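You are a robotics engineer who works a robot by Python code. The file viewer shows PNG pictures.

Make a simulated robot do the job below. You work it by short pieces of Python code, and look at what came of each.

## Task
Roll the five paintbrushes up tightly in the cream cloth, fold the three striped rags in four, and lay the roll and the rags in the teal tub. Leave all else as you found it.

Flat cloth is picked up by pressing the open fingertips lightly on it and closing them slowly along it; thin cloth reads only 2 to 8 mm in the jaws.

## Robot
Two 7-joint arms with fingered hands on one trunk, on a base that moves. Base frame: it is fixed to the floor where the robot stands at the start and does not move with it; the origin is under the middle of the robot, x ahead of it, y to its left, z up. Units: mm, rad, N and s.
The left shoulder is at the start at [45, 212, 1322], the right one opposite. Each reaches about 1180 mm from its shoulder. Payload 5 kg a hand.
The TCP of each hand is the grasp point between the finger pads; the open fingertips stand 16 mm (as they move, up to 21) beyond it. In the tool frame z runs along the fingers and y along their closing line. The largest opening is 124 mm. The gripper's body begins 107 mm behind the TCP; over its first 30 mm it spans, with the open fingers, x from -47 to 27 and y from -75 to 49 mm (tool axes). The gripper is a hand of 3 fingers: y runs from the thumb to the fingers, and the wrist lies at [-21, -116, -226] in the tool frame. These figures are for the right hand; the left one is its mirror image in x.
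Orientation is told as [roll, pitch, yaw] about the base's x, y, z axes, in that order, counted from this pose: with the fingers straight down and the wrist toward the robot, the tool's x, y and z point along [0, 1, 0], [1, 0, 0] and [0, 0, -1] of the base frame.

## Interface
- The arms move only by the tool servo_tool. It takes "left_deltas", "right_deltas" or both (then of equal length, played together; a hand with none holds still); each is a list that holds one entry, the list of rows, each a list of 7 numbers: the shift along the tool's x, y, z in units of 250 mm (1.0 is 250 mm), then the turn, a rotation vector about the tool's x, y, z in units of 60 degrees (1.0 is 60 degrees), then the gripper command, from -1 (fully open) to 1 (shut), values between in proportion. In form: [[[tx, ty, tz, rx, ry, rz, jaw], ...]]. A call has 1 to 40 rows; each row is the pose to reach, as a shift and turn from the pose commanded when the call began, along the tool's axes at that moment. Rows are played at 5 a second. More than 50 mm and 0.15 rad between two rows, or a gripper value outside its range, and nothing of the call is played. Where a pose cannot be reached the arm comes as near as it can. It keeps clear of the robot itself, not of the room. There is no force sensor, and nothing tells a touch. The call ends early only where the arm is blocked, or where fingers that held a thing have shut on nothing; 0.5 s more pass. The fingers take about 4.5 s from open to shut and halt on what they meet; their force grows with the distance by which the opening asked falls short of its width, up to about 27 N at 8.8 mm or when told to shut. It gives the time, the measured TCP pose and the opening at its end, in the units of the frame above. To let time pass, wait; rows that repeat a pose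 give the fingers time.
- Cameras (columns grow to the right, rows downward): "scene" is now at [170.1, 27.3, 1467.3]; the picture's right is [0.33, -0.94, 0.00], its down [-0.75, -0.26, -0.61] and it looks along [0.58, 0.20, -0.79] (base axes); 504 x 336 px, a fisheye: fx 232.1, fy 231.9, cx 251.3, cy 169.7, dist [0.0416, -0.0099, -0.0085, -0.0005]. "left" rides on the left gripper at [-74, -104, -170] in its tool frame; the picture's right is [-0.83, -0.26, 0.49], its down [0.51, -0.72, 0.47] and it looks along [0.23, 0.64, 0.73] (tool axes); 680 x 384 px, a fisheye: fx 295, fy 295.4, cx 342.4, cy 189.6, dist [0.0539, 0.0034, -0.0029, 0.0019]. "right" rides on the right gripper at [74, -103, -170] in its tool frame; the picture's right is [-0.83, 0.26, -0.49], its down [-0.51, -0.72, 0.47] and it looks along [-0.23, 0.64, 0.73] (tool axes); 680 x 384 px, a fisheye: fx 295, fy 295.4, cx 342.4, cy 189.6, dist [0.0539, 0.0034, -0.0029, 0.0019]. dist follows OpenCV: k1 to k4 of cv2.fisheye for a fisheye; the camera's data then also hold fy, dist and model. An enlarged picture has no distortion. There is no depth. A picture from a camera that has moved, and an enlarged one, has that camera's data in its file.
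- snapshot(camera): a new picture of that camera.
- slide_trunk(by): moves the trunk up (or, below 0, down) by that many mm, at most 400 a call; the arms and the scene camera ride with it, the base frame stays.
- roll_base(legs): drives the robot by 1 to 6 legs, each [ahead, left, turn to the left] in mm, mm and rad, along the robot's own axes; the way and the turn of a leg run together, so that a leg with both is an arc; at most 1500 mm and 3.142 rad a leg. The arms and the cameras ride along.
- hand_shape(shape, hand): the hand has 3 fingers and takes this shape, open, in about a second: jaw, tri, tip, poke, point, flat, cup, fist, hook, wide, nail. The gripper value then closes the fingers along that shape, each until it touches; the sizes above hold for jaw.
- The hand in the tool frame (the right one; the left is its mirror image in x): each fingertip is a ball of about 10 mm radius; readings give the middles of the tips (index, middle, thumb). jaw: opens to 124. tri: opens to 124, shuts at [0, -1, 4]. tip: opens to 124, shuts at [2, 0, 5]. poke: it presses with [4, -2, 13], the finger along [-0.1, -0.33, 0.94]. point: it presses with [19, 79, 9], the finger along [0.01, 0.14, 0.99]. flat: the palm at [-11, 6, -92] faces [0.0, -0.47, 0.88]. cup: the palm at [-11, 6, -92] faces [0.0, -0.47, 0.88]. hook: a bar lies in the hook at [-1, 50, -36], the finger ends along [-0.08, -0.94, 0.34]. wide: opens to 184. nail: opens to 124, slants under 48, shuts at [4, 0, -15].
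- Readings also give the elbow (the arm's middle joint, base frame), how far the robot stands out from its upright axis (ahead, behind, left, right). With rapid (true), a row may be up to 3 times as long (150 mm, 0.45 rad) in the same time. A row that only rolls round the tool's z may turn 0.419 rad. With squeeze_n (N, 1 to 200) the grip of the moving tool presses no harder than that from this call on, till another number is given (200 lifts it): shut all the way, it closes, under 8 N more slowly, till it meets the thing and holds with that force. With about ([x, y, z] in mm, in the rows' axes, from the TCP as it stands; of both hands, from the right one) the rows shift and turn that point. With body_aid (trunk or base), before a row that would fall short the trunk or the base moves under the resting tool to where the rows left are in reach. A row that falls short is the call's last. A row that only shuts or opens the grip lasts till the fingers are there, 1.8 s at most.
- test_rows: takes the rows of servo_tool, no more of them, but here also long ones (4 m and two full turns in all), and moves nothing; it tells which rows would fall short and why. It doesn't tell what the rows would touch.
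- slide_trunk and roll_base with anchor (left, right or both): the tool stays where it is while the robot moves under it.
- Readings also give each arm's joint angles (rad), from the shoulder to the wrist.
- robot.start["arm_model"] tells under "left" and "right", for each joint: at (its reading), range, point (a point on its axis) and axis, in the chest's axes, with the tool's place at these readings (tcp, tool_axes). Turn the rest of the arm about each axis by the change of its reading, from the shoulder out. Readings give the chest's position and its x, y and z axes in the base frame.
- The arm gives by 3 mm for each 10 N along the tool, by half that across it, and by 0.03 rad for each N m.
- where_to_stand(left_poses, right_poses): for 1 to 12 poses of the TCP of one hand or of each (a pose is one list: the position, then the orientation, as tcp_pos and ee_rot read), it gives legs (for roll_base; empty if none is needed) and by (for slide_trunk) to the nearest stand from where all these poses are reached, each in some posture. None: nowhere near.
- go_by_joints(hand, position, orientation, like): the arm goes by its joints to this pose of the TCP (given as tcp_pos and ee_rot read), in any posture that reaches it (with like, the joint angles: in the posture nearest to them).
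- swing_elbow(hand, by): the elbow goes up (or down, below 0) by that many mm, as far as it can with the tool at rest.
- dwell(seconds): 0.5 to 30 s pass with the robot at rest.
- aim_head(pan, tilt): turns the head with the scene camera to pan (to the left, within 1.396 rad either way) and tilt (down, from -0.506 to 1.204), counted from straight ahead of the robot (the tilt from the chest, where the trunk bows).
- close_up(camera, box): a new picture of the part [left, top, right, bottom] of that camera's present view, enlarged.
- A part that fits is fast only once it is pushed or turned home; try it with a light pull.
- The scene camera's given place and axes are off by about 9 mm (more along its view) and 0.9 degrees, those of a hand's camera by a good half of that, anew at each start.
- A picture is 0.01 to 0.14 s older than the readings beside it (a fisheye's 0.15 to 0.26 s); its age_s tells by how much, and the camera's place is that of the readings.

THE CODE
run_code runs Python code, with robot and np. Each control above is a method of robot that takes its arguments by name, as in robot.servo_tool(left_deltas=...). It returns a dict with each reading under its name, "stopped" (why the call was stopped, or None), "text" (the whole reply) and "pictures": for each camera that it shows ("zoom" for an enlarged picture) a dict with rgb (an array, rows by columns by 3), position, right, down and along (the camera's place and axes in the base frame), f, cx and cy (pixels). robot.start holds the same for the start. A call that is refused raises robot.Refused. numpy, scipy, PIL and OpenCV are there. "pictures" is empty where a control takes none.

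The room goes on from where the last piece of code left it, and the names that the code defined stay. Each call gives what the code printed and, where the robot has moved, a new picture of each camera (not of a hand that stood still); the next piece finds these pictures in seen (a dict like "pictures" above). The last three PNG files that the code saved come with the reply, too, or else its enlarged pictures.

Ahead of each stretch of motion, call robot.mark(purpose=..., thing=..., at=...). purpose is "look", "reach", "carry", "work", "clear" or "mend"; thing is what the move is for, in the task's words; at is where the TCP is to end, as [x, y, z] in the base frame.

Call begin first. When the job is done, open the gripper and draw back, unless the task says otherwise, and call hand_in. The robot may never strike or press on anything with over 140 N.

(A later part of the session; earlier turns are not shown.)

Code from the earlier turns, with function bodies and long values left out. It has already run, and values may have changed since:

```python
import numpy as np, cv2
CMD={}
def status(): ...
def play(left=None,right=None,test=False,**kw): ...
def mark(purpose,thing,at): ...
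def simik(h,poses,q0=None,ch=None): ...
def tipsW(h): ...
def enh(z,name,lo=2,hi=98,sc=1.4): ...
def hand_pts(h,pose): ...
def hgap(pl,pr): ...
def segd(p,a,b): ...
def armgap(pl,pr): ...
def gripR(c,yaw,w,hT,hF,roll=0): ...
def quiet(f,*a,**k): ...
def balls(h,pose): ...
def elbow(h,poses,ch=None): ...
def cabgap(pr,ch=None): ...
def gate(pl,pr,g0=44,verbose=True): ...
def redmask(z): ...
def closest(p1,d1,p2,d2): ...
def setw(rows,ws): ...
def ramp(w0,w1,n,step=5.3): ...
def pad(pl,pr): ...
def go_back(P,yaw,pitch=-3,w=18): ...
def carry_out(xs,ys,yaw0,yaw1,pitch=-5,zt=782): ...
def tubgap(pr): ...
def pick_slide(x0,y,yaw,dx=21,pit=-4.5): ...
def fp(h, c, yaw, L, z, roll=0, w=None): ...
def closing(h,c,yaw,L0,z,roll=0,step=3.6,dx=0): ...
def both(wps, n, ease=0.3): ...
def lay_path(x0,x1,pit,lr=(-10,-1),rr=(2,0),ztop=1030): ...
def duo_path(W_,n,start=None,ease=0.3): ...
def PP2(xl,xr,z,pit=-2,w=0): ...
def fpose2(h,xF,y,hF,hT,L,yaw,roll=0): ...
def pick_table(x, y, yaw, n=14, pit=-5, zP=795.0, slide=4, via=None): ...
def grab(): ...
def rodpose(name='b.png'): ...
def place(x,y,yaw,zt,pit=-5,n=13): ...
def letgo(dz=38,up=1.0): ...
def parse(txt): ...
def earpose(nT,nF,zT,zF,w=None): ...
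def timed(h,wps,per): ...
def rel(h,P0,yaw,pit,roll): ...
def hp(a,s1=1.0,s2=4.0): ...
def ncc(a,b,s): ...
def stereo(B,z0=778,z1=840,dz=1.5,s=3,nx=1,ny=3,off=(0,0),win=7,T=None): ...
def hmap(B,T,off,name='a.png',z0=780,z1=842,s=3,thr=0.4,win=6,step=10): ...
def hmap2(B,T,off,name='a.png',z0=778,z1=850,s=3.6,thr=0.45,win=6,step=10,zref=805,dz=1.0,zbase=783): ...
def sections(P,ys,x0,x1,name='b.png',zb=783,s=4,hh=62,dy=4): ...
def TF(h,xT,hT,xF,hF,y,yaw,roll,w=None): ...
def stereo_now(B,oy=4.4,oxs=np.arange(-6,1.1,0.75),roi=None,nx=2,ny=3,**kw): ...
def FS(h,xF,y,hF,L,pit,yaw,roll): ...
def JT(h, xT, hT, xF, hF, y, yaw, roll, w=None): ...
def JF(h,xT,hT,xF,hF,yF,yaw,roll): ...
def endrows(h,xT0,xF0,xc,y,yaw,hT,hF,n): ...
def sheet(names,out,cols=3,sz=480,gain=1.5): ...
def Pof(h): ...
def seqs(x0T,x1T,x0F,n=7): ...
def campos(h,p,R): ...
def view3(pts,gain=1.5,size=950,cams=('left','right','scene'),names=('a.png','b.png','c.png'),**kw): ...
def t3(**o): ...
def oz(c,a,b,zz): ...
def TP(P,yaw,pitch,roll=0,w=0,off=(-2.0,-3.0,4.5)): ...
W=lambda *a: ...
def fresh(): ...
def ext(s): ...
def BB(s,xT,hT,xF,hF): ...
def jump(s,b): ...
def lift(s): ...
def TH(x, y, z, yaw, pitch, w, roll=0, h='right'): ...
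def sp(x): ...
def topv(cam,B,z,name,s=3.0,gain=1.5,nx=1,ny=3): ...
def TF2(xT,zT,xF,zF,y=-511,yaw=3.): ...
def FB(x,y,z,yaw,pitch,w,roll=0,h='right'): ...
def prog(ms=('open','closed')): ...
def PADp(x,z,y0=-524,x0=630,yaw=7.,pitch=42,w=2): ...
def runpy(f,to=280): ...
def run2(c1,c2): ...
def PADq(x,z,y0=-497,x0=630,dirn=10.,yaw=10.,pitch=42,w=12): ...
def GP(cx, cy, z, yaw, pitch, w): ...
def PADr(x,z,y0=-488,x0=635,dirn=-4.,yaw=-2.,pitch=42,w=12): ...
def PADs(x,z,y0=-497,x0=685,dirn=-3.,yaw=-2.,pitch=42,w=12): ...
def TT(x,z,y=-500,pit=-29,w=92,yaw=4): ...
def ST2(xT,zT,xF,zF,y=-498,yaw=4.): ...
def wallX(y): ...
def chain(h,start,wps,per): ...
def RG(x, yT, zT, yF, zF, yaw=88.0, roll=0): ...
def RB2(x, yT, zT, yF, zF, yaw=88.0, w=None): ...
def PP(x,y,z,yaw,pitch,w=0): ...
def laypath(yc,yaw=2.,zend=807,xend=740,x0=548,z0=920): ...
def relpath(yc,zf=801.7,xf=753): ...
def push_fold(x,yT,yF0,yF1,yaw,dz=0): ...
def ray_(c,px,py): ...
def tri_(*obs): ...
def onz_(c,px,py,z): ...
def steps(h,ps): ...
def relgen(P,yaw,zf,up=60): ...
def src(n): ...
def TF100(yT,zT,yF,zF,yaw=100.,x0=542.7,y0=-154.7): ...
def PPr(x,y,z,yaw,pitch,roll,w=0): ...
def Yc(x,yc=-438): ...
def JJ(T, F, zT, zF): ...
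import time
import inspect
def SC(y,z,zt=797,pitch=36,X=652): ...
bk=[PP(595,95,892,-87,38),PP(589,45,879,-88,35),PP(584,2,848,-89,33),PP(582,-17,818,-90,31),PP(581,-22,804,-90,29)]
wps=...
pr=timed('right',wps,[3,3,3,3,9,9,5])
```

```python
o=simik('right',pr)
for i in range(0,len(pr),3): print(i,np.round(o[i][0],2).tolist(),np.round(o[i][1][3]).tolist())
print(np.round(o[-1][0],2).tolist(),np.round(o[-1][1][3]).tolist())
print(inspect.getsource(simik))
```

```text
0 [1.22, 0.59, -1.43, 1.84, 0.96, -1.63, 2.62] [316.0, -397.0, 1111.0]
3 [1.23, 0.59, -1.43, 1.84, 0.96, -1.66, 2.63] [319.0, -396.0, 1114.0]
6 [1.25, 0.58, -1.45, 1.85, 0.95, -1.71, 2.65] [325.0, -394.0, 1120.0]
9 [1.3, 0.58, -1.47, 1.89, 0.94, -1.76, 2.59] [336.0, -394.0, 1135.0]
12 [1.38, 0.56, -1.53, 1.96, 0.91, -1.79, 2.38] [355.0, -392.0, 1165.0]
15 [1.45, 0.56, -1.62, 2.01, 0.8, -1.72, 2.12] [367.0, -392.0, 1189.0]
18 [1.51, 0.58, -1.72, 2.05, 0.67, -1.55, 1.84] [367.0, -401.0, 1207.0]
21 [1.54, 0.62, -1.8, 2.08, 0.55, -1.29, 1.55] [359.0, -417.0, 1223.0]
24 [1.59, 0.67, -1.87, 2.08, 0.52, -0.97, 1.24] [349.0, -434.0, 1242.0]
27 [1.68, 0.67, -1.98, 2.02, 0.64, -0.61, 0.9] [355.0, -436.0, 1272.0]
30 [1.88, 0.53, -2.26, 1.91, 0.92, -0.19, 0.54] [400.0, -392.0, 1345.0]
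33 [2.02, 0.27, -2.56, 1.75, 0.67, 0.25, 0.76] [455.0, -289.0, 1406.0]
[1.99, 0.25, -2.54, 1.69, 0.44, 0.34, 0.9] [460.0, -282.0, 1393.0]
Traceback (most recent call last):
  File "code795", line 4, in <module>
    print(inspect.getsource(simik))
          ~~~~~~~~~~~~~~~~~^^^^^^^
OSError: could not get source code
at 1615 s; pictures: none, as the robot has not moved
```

```python
for pm in (14,22):
    wps=[FB(578,-39,799.5,-90,28,18),FB(578,-54,802,-90,25,32),FB(578,-65,816,-88,22,42),FB(580,-58,856,-74,22,46),GP(586,5,884,-10,pm+2,48),GP(587,60,872,62,pm-2,50),TH(586,58,828,92,-5,50)]
    pr=timed('right',wps,[3,3,3,3,9,9,7]); print(len(pr),steps('right',pr),[int(balls('right',p)[:,2].min()) for p in pr])
    sl=[TH(586,58,808,92,-8,50),TH(586,58,795,92,-8,50)]+[TH(586,y,795,92,-8 if y<135 else -8+(y-135)/69*46,50) for y in np.linspace(58,204,13)[1:]]
    o=simik('right',pr+sl)
    for i in list(range(12,len(pr)+len(sl),4))+[-1]: print(i,np.round(o[i][0],2).tolist(),np.round(o[i][1][3]).tolist())
    gate([tuple(CMD['left'])],pr+sl)
```

```text
37 (15, 0.153) [798, 798, 799, 799, 800, 801, 804, 808, 815, 828, 842, 855, 866, 873, 877, 879, 880, 879, 877, 875, 873, 872, 871, 870, 870, 869, 868, 867, 866, 864, 861, 857, 853, 848, 843, 836, 828]
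12 [1.37, 0.6, -1.49, 1.95, 0.96, -1.73, 2.34] [343.0, -405.0, 1163.0]
16 [1.44, 0.6, -1.56, 1.99, 0.9, -1.61, 1.94] [353.0, -408.0, 1189.0]
20 [1.49, 0.6, -1.65, 1.98, 0.84, -1.39, 1.47] [361.0, -407.0, 1207.0]
24 [1.56, 0.58, -1.72, 1.94, 0.94, -1.15, 0.89] [374.0, -402.0, 1227.0]
28 [1.6, 0.55, -1.77, 1.88, 1.15, -0.94, 0.29] [386.0, -392.0, 1240.0]
32 [1.56, 0.55, -1.77, 1.81, 1.42, -0.77, -0.27] [381.0, -392.0, 1225.0]
36 [1.44, 0.55, -1.68, 1.69, 1.76, -0.74, -0.88] [366.0, -388.0, 1179.0]
40 [1.37, 0.51, -1.67, 1.63, 1.79, -0.7, -0.96] [365.0, -370.0, 1150.0]
44 [1.38, 0.43, -1.69, 1.6, 1.74, -0.67, -0.88] [386.0, -337.0, 1147.0]
48 [1.59, 0.09, -1.94, 1.49, 1.44, -0.92, -0.34] [471.0, -191.0, 1218.0]
-1 [1.61, -0.12, -2.02, 1.32, 1.44, -1.13, -0.26] [482.0, -93.0, 1226.0]
left err 0.0 margin [1.05, 1.01, 0.5, 0.38, 1.7, 1.4, 2.7] elbowY 777.0 wristY 508.0 max dw 0
right err 0.2 margin [1.36, 0.28, 0.54, 0.53, 1.05, 0.26, 0.35] elbowY -408.0 wristY -53.0 max dw 5.0
camgap 225 | hgap 61 arm 99 cab 433 -> True
37 (15, 0.153) [798, 798, 799, 799, 800, 801, 804, 808, 815, 828, 842, 855, 866, 872, 876, 878, 878, 876, 874, 871, 869, 867, 866, 865, 864, 864, 863, 862, 861, 859, 856, 853, 850, 846, 842, 837, 828]
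12 [1.36, 0.6, -1.49, 1.95, 0.97, -1.72, 2.34] [342.0, -406.0, 1163.0]
16 [1.43, 0.61, -1.53, 1.95, 0.97, -1.59, 1.9] [350.0, -410.0, 1187.0]
20 [1.48, 0.58, -1.59, 1.89, 1.0, -1.41, 1.36] [365.0, -400.0, 1201.0]
24 [1.53, 0.52, -1.65, 1.83, 1.09, -1.28, 0.78] [389.0, -377.0, 1215.0]
28 [1.55, 0.48, -1.69, 1.81, 1.2, -1.14, 0.24] [400.0, -364.0, 1219.0]
32 [1.49, 0.52, -1.66, 1.79, 1.35, -0.94, -0.24] [382.0, -378.0, 1197.0]
36 [1.35, 0.55, -1.57, 1.69, 1.68, -0.82, -0.87] [352.0, -387.0, 1151.0]
40 [1.29, 0.51, -1.56, 1.63, 1.71, -0.77, -0.94] [350.0, -369.0, 1124.0]
44 [1.3, 0.43, -1.58, 1.6, 1.66, -0.75, -0.86] [371.0, -336.0, 1119.0]
48 [1.49, 0.11, -1.82, 1.49, 1.35, -1.02, -0.36] [457.0, -201.0, 1180.0]
-1 [1.52, -0.09, -1.91, 1.32, 1.33, -1.22, -0.28] [472.0, -106.0, 1192.0]
left err 0.0 margin [1.05, 1.01, 0.5, 0.38, 1.7, 1.4, 2.7] elbowY 777.0 wristY 508.0 max dw 0
right err 0.2 margin [1.42, 0.31, 0.65, 0.55, 1.13, 0.26, 0.35] elbowY -410.0 wristY -53.0 max dw 5.0
camgap 225 | hgap 61 arm 99 cab 433 -> True
at 1615 s; pictures: none, as the robot has not moved
```

```python
pm=22
wps=[FB(578,-39,799.5,-90,28,18),FB(578,-54,802,-90,25,32),FB(578,-65,816,-88,22,42),FB(580,-58,856,-74,22,46),GP(586,5,884,-10,pm+2,48),GP(587,60,872,62,pm-2,50),TH(586,58,828,92,-5,50)]
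pr=timed('right',wps,[3,3,3,3,9,10,8]); print(len(pr),steps('right',pr))
if gate([tuple(CMD['left'])],pr):
    mark('clear','pink rag: let go of the folded end and go to its fold',pr[-1][0]); play(None,pr); status()
    topv('scene',(480,720,-130,170),788,'a.png',s=3.2)
    view3([(500,120,781),(680,120,781),(500,-70,781),(680,-70,781)],1.5,cams=('left','right'),names=('b.png','c.png'))
```

```text
39 (15, 0.141)
left err 0.0 margin [1.05, 1.01, 0.5, 0.38, 1.7, 1.4, 2.7] elbowY 777.0 wristY 508.0 max dw 0
right err 0.1 margin [1.42, 0.88, 0.88, 0.55, 1.18, 0.26, 0.35] elbowY -410.0 wristY -41.0 max dw 5.0
camgap 338 | hgap 239 arm 364 cab 433 -> True
left W [614.8 426.8 952.9] ypr [-34.9  -0.1   0. ] w 120.1 | cmd-meas [-0.8 -2.2  0.2] [0.2 0.  0. ] elbow [ 214.  778. 1332.] q [1.92, 1.56, -2.07, 2.13, 1.17, -0.6, 0.29]
right W [585.9  93.4 836.2] ypr [91.9 -5.1 -0.3] w 50.2 | cmd-meas [-1.1 -0.5 -0.3] [-0.1  0.3  0.1] elbow [ 350. -386. 1147.] q [1.34, 0.55, -1.55, 1.69, 1.67, -0.82, -0.87]
t 1623.4 stopped None trunk [-528.0, 35.0]
at 1623 s; pictures: scene, right, a.png, b.png, c.png
```

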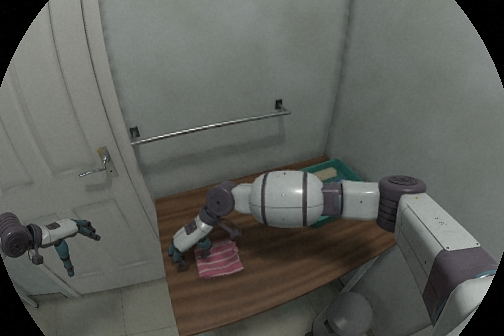

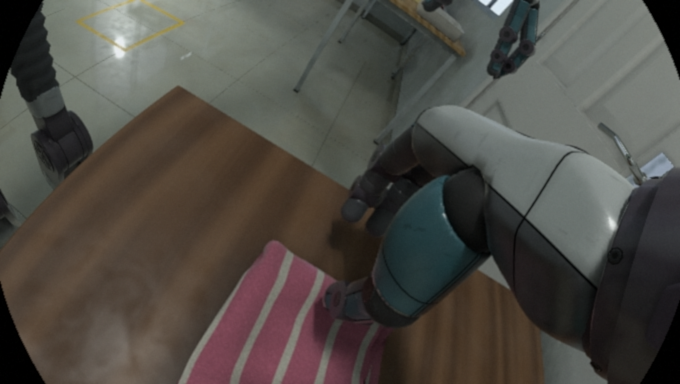

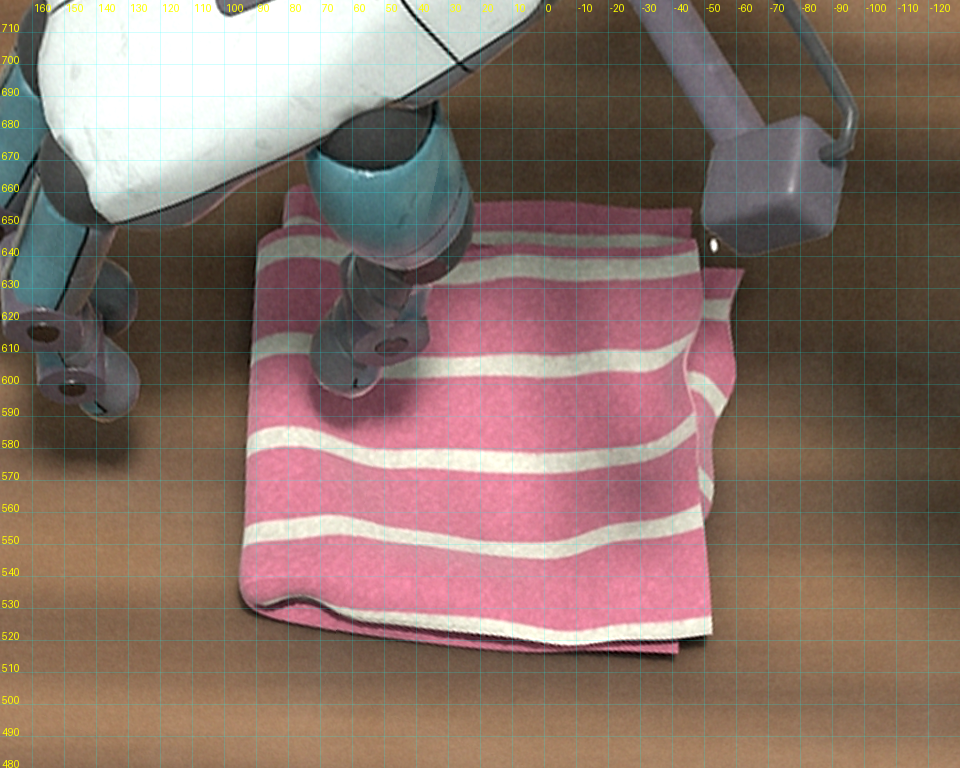

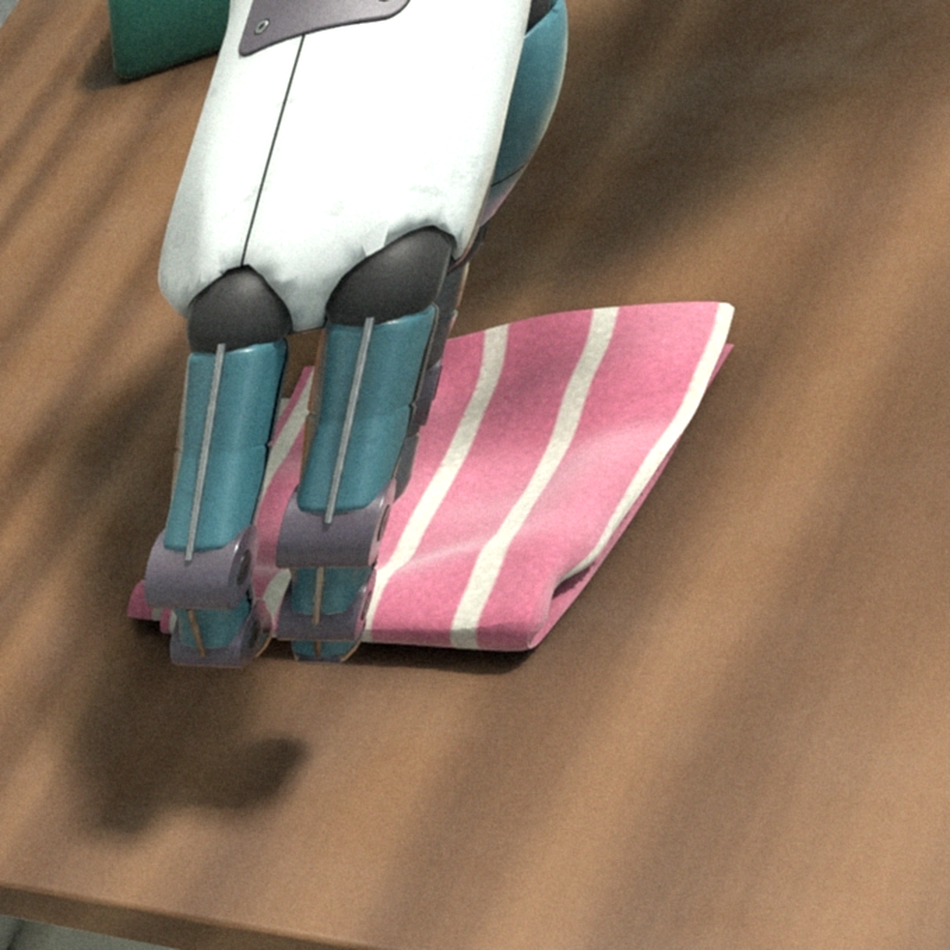

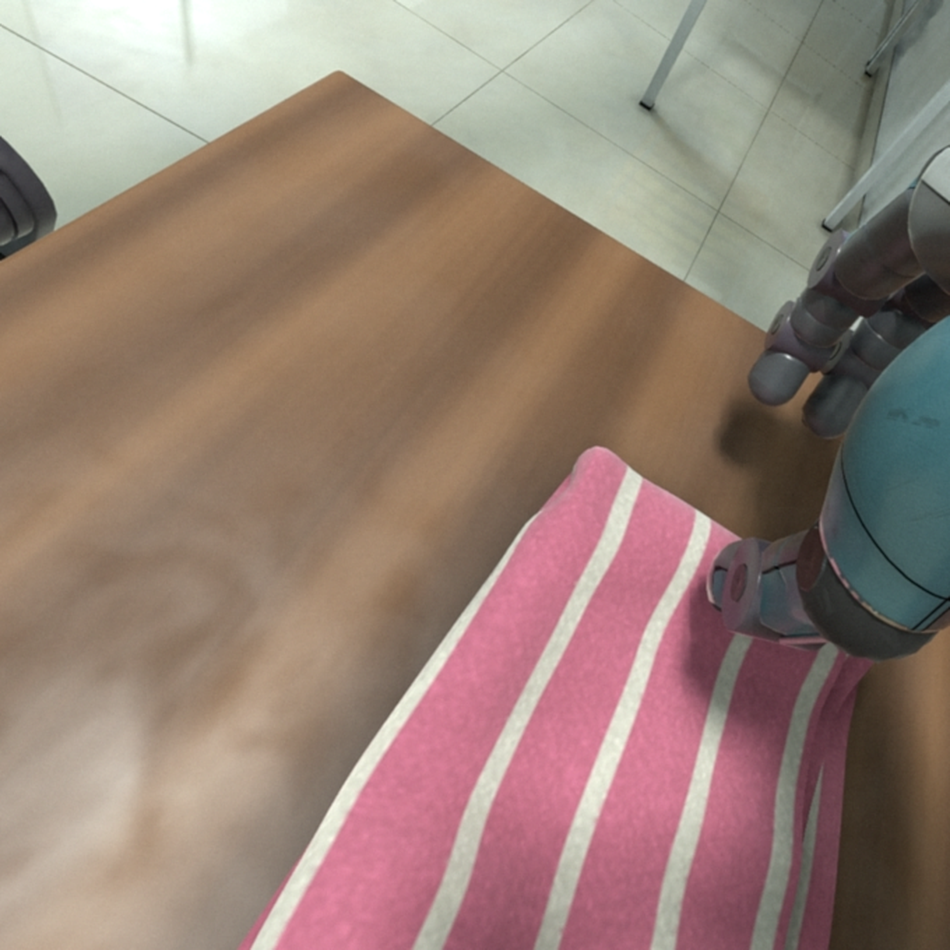

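```python
pr=[TH(586,58,815,92,-7,50),TH(586,58,803,92,-8,50),TH(586,58,797,92,-8,50),TH(586,58,794.8,92,-8,50)]
ys=np.r_[np.linspace(58,134,7)[1:],np.linspace(134,204,9)[1:]]
pr+=[TH(586+(y-58)*0.04,y,794.8,92,-8 if y<135 else -8+(y-134)/70*46,50) for y in ys]
print(len(pr),steps('right',pr)); print([(int(balls('right',p)[:2,1].min()),int(balls('right',p)[:2,2].min())) for p in pr[-10:]])
if gate([tuple(CMD['left'])],pr):
    mark('reach','pink rag: slide its fold over the table edge',pr[-1][0]); play(None,pr); status(); print(tipsW('right').round(1))
    view3([(510,270,770),(680,270,770),(510,80,781),(680,80,781)],1.4)
```

```text
18 (13, 0.1)
[(190, 803), (203, 803), (212, 796), (221, 789), (229, 782), (236, 775), (242, 768), (248, 762), (253, 756), (258, 750)]
left err 0.0 margin [1.05, 1.01, 0.5, 0.38, 1.71, 1.4, 2.7] elbowY 778.0 wristY 508.0 max dw 0
right err 0.2 margin [1.46, 0.31, 0.67, 0.85, 1.14, 0.78, 2.02] elbowY -386.0 wristY -53.0 max dw 0.0
camgap 226 | hgap 58 arm 97 cab 458 -> True
left W [614.4 426.2 952.9] ypr [-34.9   0.    0. ] w 120.1 | cmd-meas [-0.3 -1.6  0.2] [ 0.1 -0.1  0. ] elbow [ 213.  778. 1331.] q [1.92, 1.56, -2.06, 2.13, 1.17, -0.6, 0.29]
right W [590.7 235.9 776.7] ypr [91.9 38.  -0.1] w 49.9 | cmd-meas [ 0.1 -1.   0.1] [-0.   0.   0.1] elbow [ 465. -107. 1172.] q [1.48, -0.08, -1.84, 1.3, 1.28, -1.27, -0.3]
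t 1627.6 stopped None trunk [-528.0, 35.0]
[[580.9 260.3 751.7]
 [606.8 260.5 751.6]
 [592.6 206.1 795. ]]
at 1628 s; pictures: scene, right, a.png, b.png, c.png
```

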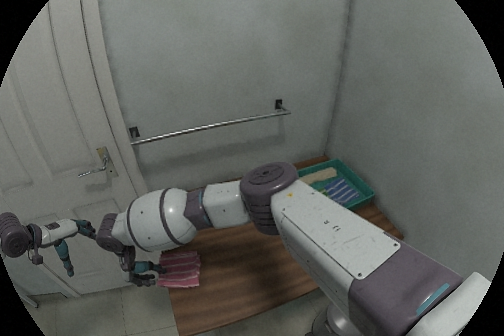

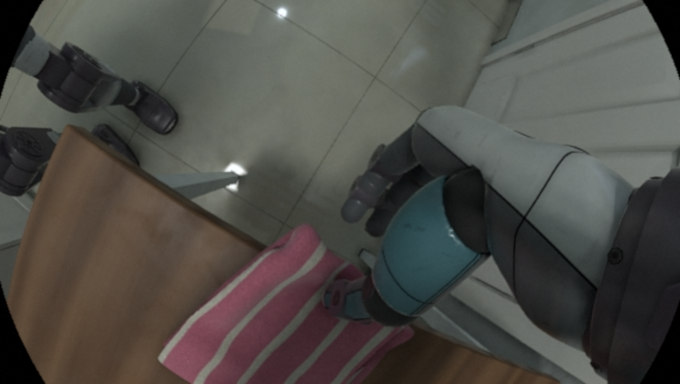

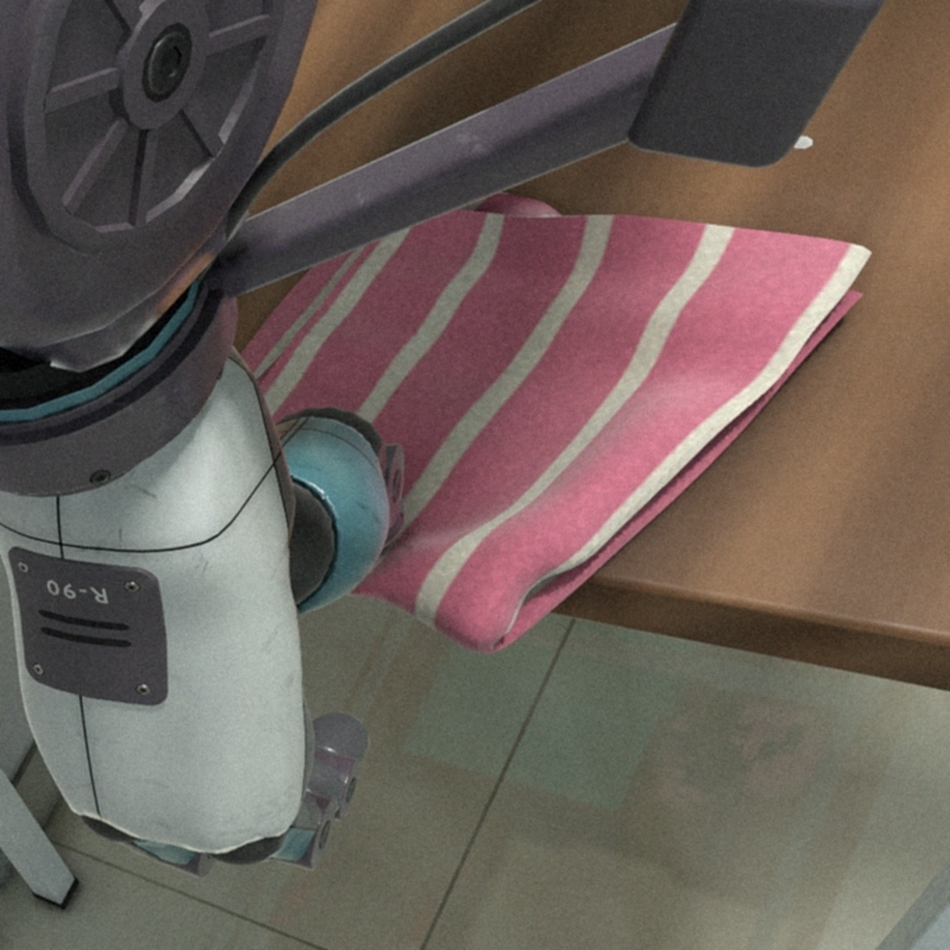

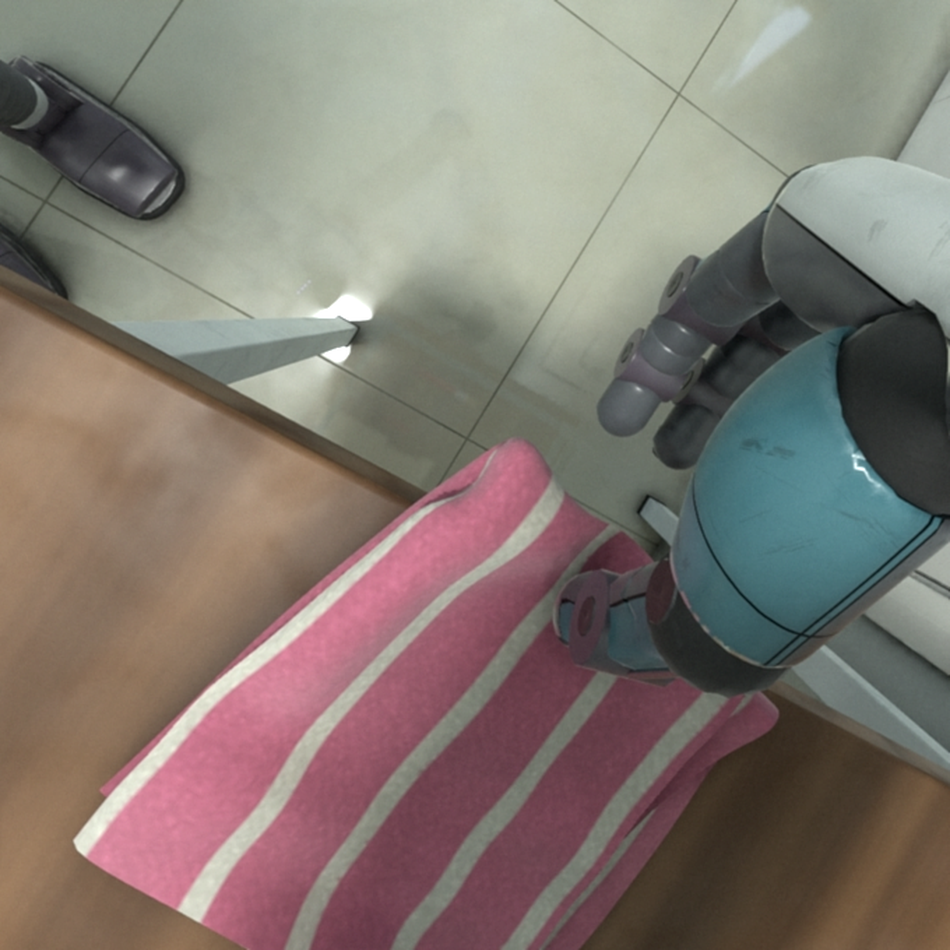

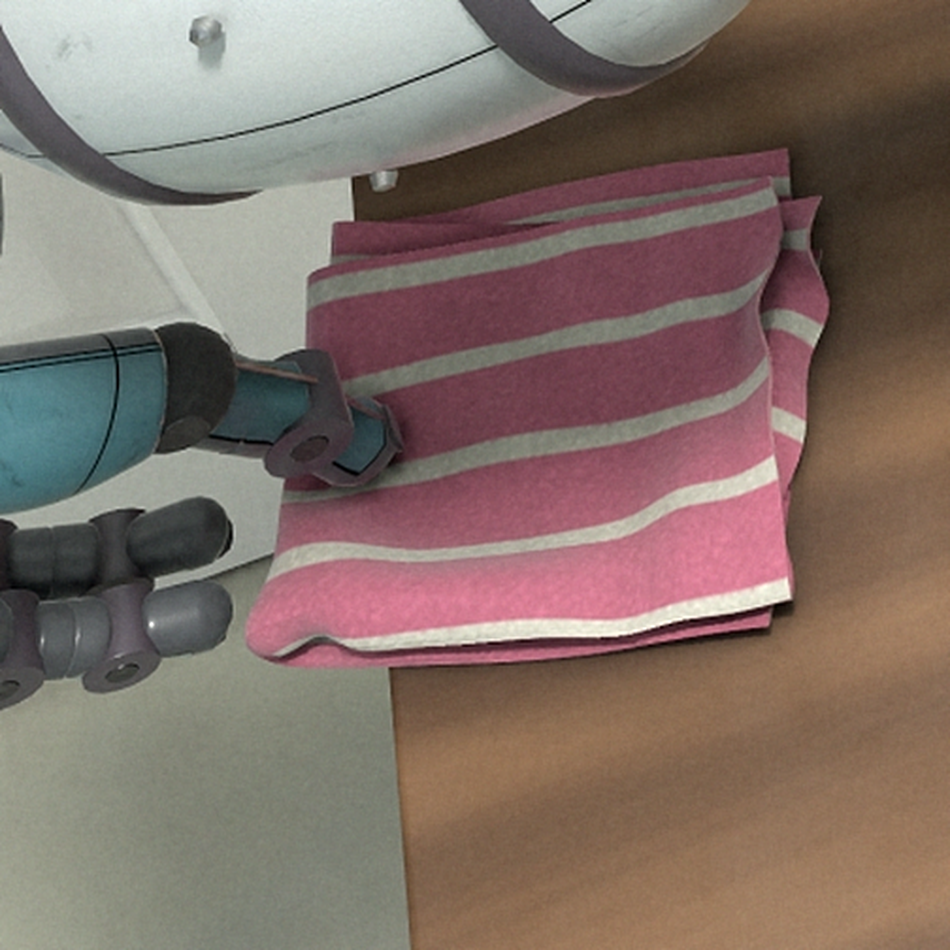

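```python
print('stripe4',tri_(('right',556,478),('scene',270,578),('left',426,620)))
print('stripe3',tri_(('right',617,527),('scene',283,497)))
print('far corner',onz_('scene',308,275,792),onz_('scene',333,225,790))
topv('scene',(480,700,60,280),788,'a.png',s=4)
```

```text
stripe4 (array([563.7, 234.8, 787.7]), [0.9, 0.5, 0.9])
stripe3 (array([588.5, 231.8, 781.5]), [0.6, 0.6])
far corner [646.5 220.1 792. ] [661.5 212.9 790. ]
at 1628 s; pictures: a.png
```

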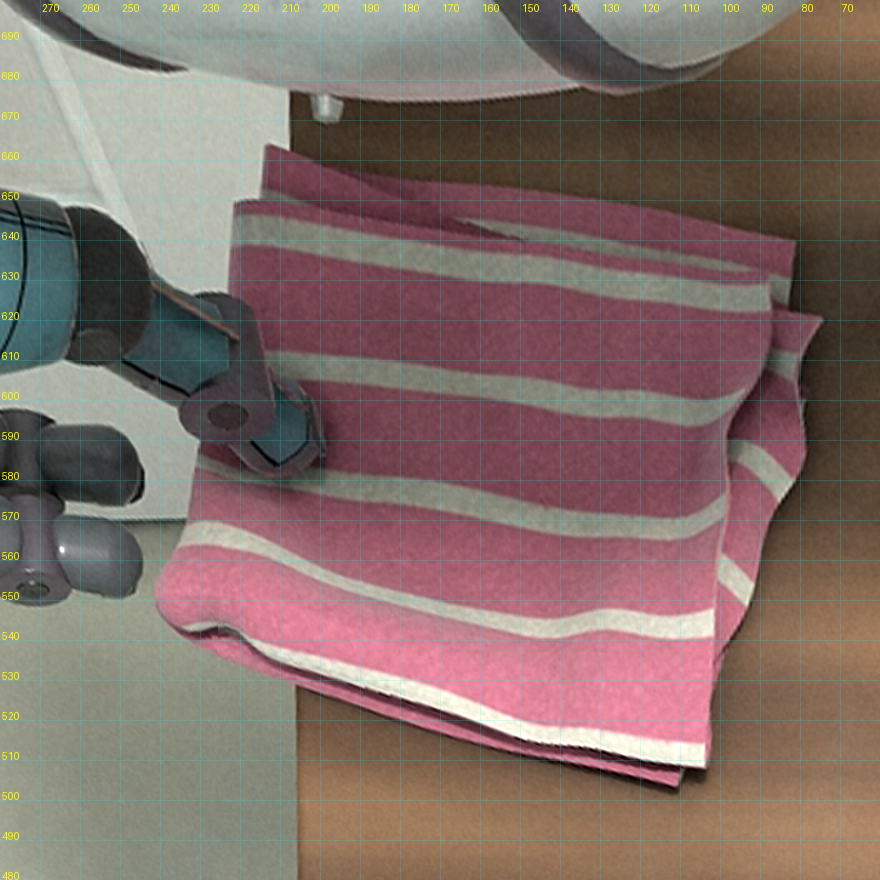

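```python
pr=[TH(591,202,803,90,38,50),TH(590,194,802,87,38,50),TH(590,192,795.0,84,38,50),TH(591,198,794.8,83,38,50),TH(592,204,794.8,83,38,48)]
pr+=[TH(592+0.6*s,204+5*s,794.8,83,38,w) for s,w in zip(np.linspace(0,1,9)[1:],np.linspace(48,10,9)[1:])]
pr+=[(pr[-1][0],pr[-1][1],5),(pr[-1][0],pr[-1][1],0),(pr[-1][0],pr[-1][1],0)]
print(np.round(balls('right',pr[-1])))
if gate([tuple(CMD['left'])],pr):
    mark('reach','pink rag: grip its fold',pr[-1][0]); play(None,pr,squeeze_n=15); status(); print(tipsW('right').round(1))
    view3([(510,270,770),(680,270,770),(510,80,781),(680,80,781)],1.4)
```

```text
[[586. 230. 779.]
 [611. 227. 778.]
 [593. 213. 792.]]
left err 0.0 margin [1.04, 1.01, 0.5, 0.38, 1.7, 1.4, 2.7] elbowY 777.0 wristY 508.0 max dw 0
right err 0.1 margin [1.48, 0.32, 0.73, 1.19, 1.58, 0.72, 2.73] elbowY -123.0 wristY 268.0 max dw 5.0
camgap 219 | hgap 59 arm 98 cab 627 -> True
left W [614.5 426.9 952.7] ypr [-34.9   0.    0. ] w 120.1 | cmd-meas [-0.4 -2.3  0.4] [ 0.1 -0.1  0. ] elbow [ 214.  778. 1332.] q [1.92, 1.56, -2.07, 2.13, 1.17, -0.6, 0.29]
right W [594.8 225.1 788.4] ypr [83.3 37.9  0.1] w 8.8 | cmd-meas [-0.4 -1.7 -0.2] [-0.1 -0.1 -0.2] elbow [ 443. -126. 1125.] q [1.35, -0.03, -1.64, 1.31, 1.12, -1.42, -0.23]
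t 1631.7 stopped None trunk [-528.0, 35.0]
[[587.8 232.  778.4]
 [610.7 230.4 777.6]
 [592.3 216.2 792.9]]
at 1632 s; pictures: scene, right, a.png, b.png, c.png
```

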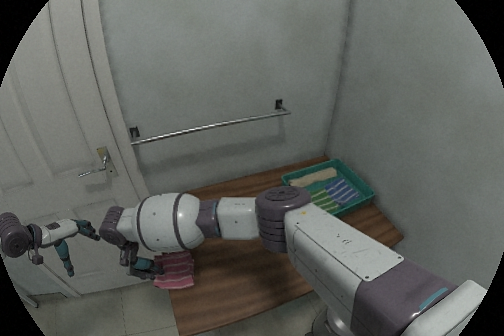

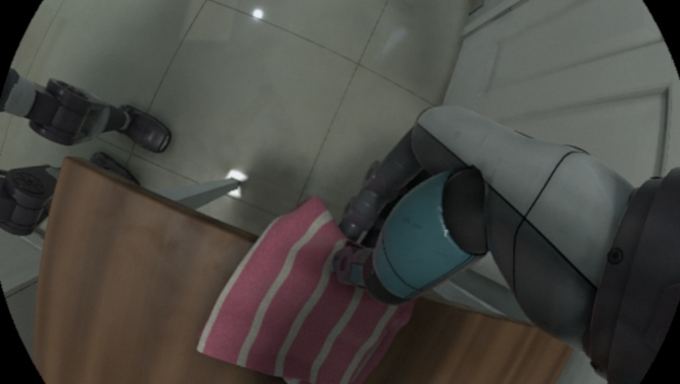

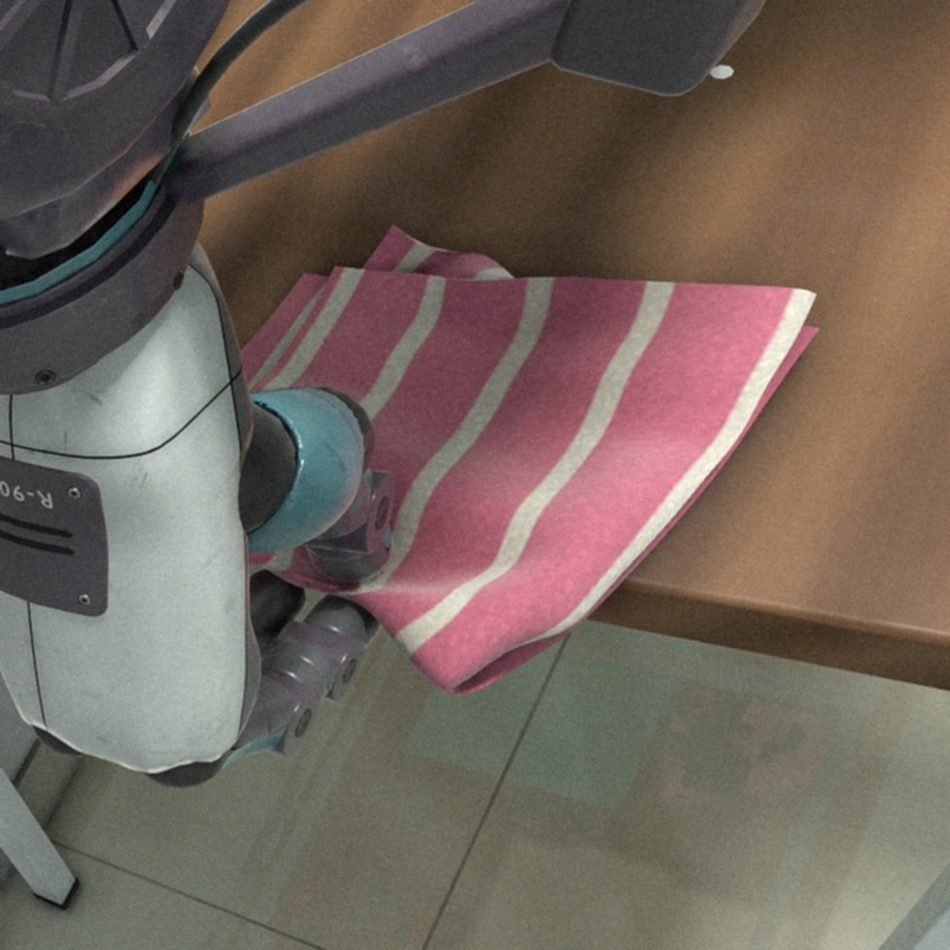

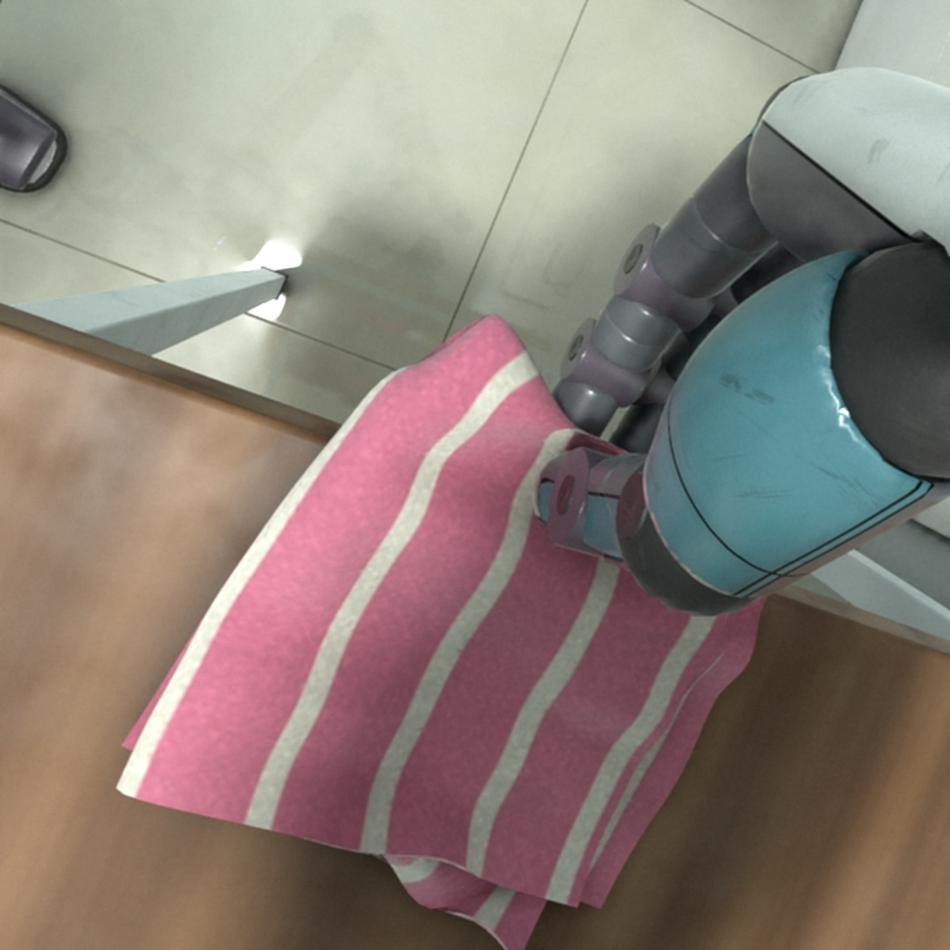

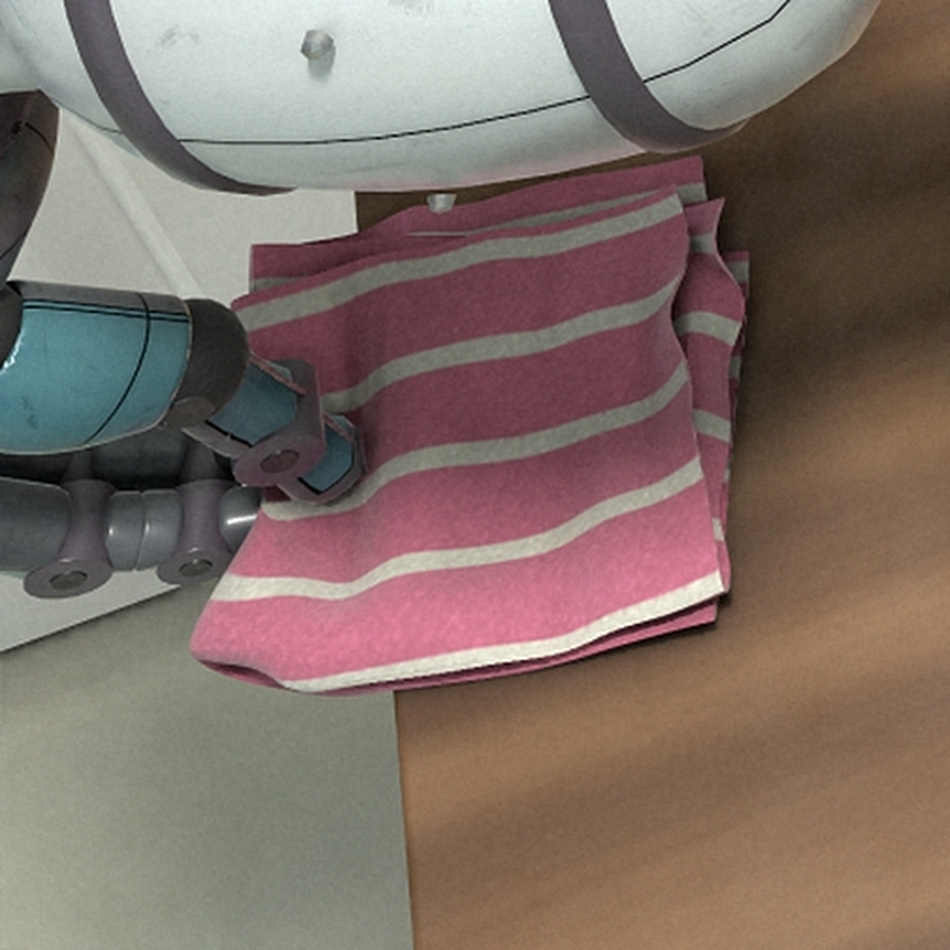

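```python
wps=[PP(594,219,806,83,33),PP(588,176,876,83,15),PP(584,100,942,80,4),PP(590,10,975,70,2)]
pr=timed('right',wps,[3,4,4,4]); print(steps('right',pr))
if gate([tuple(CMD['left'])],pr):
    mark('carry','pink striped rag',pr[-1][0]); play(None,pr); status(); time.sleep(0.8)
    view3([(500,70,985),(680,70,985),(500,-50,985),(680,-50,985),(500,70,830),(680,-50,830)],1.3)
```

```text
(26, 0.087)
left err 0.0 margin [1.05, 1.01, 0.5, 0.38, 1.71, 1.4, 2.7] elbowY 778.0 wristY 508.0 max dw 0
right err 0.1 margin [1.61, 0.39, 0.94, 0.55, 1.5, 0.6, 2.67] elbowY -446.0 wristY -99.0 max dw 0.0
camgap 219 | hgap 78 arm 114 cab 457 -> True
left W [614.7 427.2 952.4] ypr [-34.9   0.    0. ] w 120.1 | cmd-meas [-0.7 -2.5  0.7] [ 0.1 -0.1  0. ] elbow [ 213.  778. 1331.] q [1.92, 1.56, -2.06, 2.13, 1.17, -0.6, 0.29]
right W [591.1  11.4 978.6] ypr [70.2  1.9 -0.2] w 6.8 | cmd-meas [-1.  -1.3  0.8] [-0.   0.2 -0.2] elbow [ 301. -445. 1163.] q [1.3, 0.71, -1.23, 1.96, 1.36, -1.11, -0.27]
t 1635.3 stopped None trunk [-528.0, 35.0]
at 1637 s; pictures: scene, right, a.png, b.png, c.png
```

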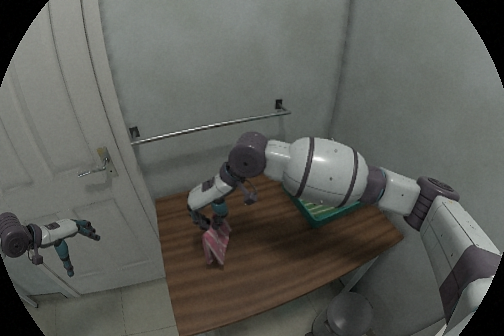

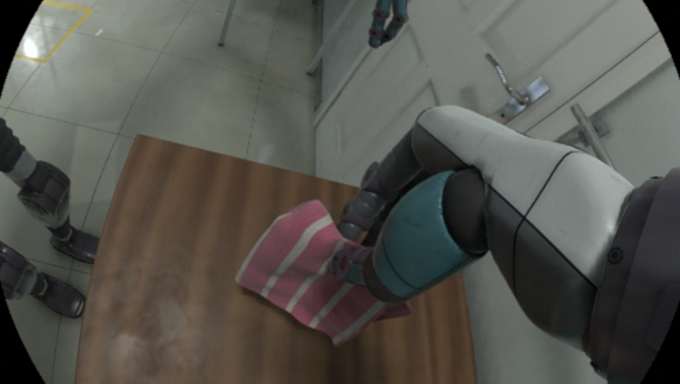

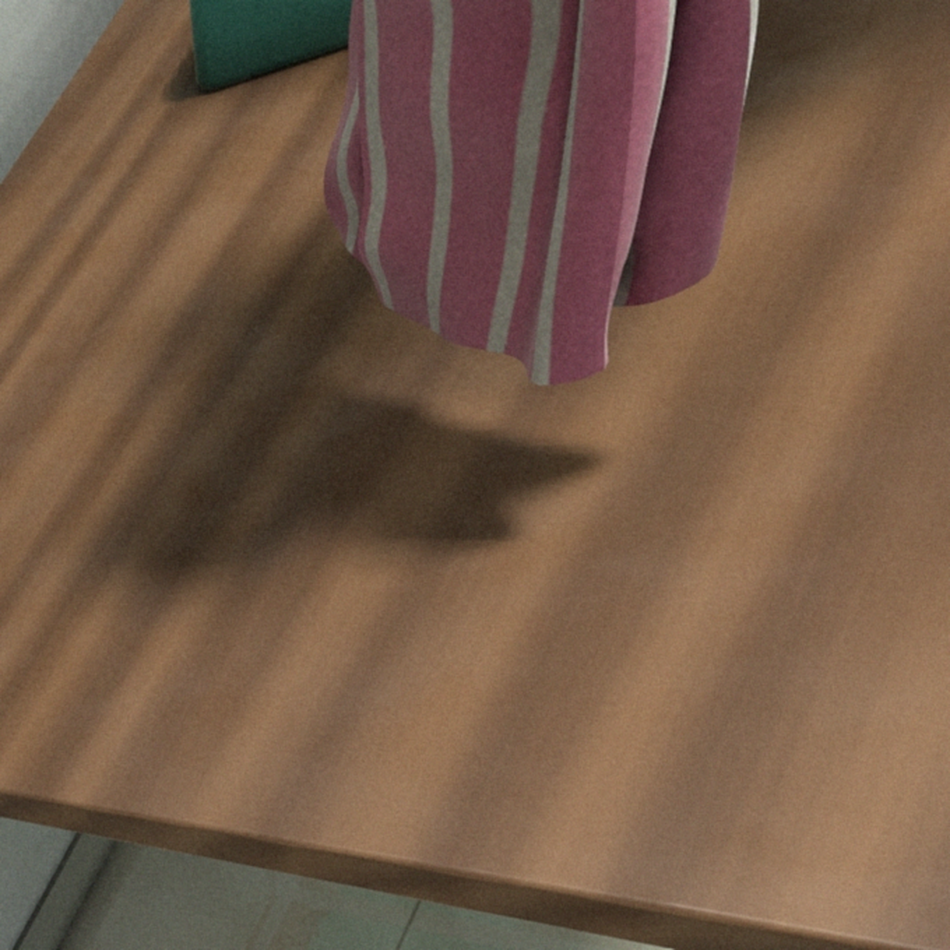

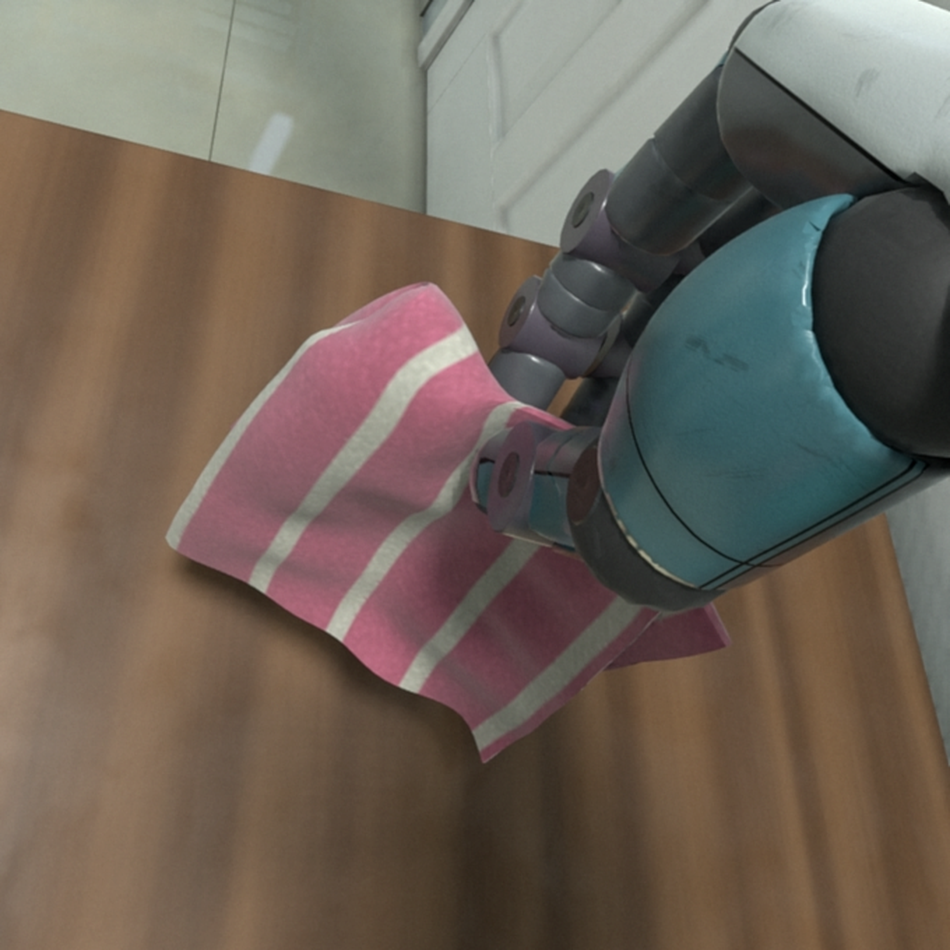

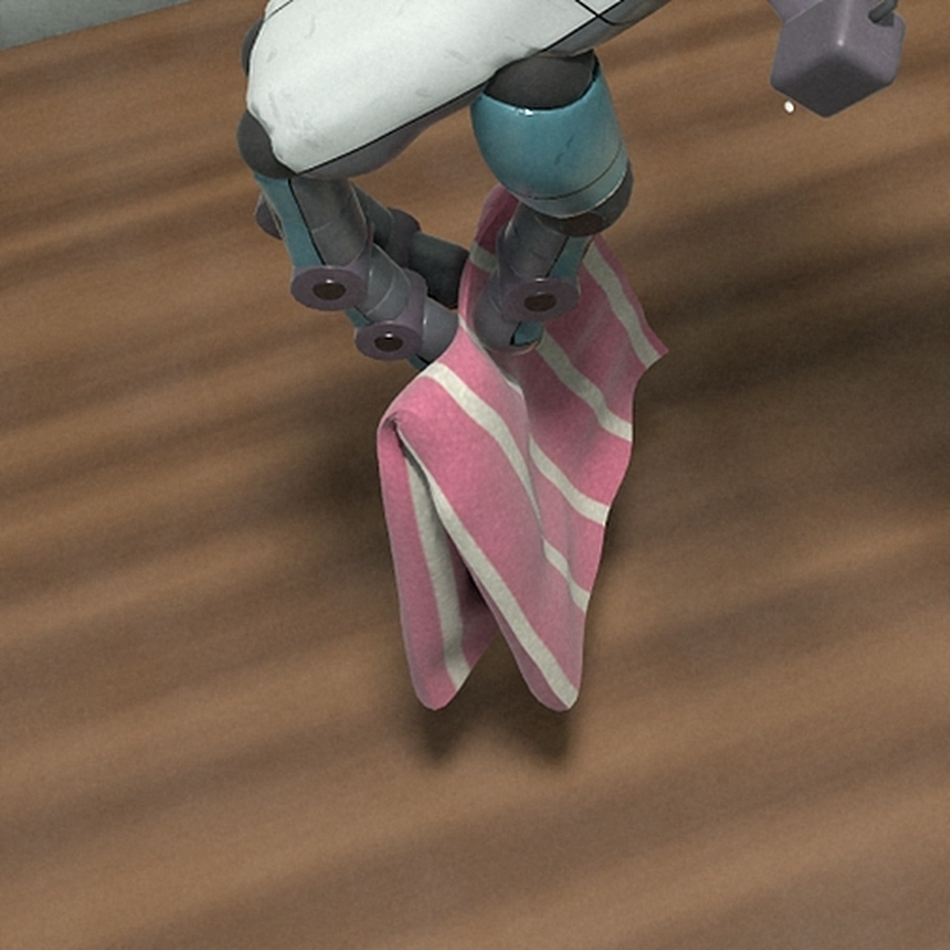

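```python
yc=-440
t3=np.tan(np.radians(3)); Yl=lambda x:yc+(x-690)*t3
lp=[PP(548,Yl(548)+6,928,2,14),PP(612,Yl(612),900,1,24),PP(676,Yl(676),872,2,30),PP(722,Yl(722),846,2,30),PP(745,Yl(745),820,2,26)]
wps=[PP(585,-130,992,48,3),PP(522,yc+158,992,14,8),PP(515,yc+33,958,4,10)]+lp
pr=timed('right',wps,[5,7,4,3,4,4,4,4]); print(len(pr),steps('right',pr))
ok=gate([tuple(CMD['left'])],pr)
o=simik('right',pr); print([int(k[1][3][1]) for k in o])
```

```text
35 (35, 0.092)
left err 0.0 margin [1.04, 1.01, 0.5, 0.38, 1.71, 1.4, 2.7] elbowY 778.0 wristY 508.0 max dw 0
right err 0.3 margin [1.62, 1.1, 1.36, 0.34, 1.51, 0.68, 2.5] elbowY -578.0 wristY -467.0 max dw 0.0
camgap 502 | hgap 336 arm 534 cab 405 -> False
[-463, -480, -495, -508, -519, -529, -538, -546, -552, -559, -565, -570, -574, -577, -578, -578, -577, -575, -571, -566, -559, -550, -539, -528, -516, -503, -491, -479, -469, -460, -453, -448, -445, -442, -440]
at 1637 s; pictures: none, as the robot has not moved
```

```python
mark('carry','pink striped rag: lay it in the teal tub',pr[-1][0]); play(None,pr); status(); print(tipsW('right').round(1))
view3([(570,-340,790),(820,-340,790),(570,-540,790),(820,-540,790)],1.5,cams=('right','scene'))
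```

```text
left W [614.6 426.7 952.9] ypr [-34.9   0.    0. ] w 120.1 | cmd-meas [-0.6 -2.   0.2] [ 0.1 -0.1  0. ] elbow [ 213.  778. 1331.] q [1.92, 1.56, -2.06, 2.13, 1.17, -0.6, 0.29]
right W [ 747.6 -436.   824.6] ypr [ 1.7 25.9 -0.3] w 6.6 | cmd-meas [-0.7 -1.  -0.6] [0.3 0.1 0.2] elbow [ 309. -442. 1170.] q [1.33, 0.7, -1.2, 0.96, 1.23, -1.19, 0.01]
t 1644.1 stopped None trunk [-528.0, 35.0]
[[ 754.2 -427.3  816.5]
 [ 755.9 -449.6  816.9]
 [ 737.6 -435.   827.1]]
at 1644 s; pictures: scene, right, a.png, b.png
```

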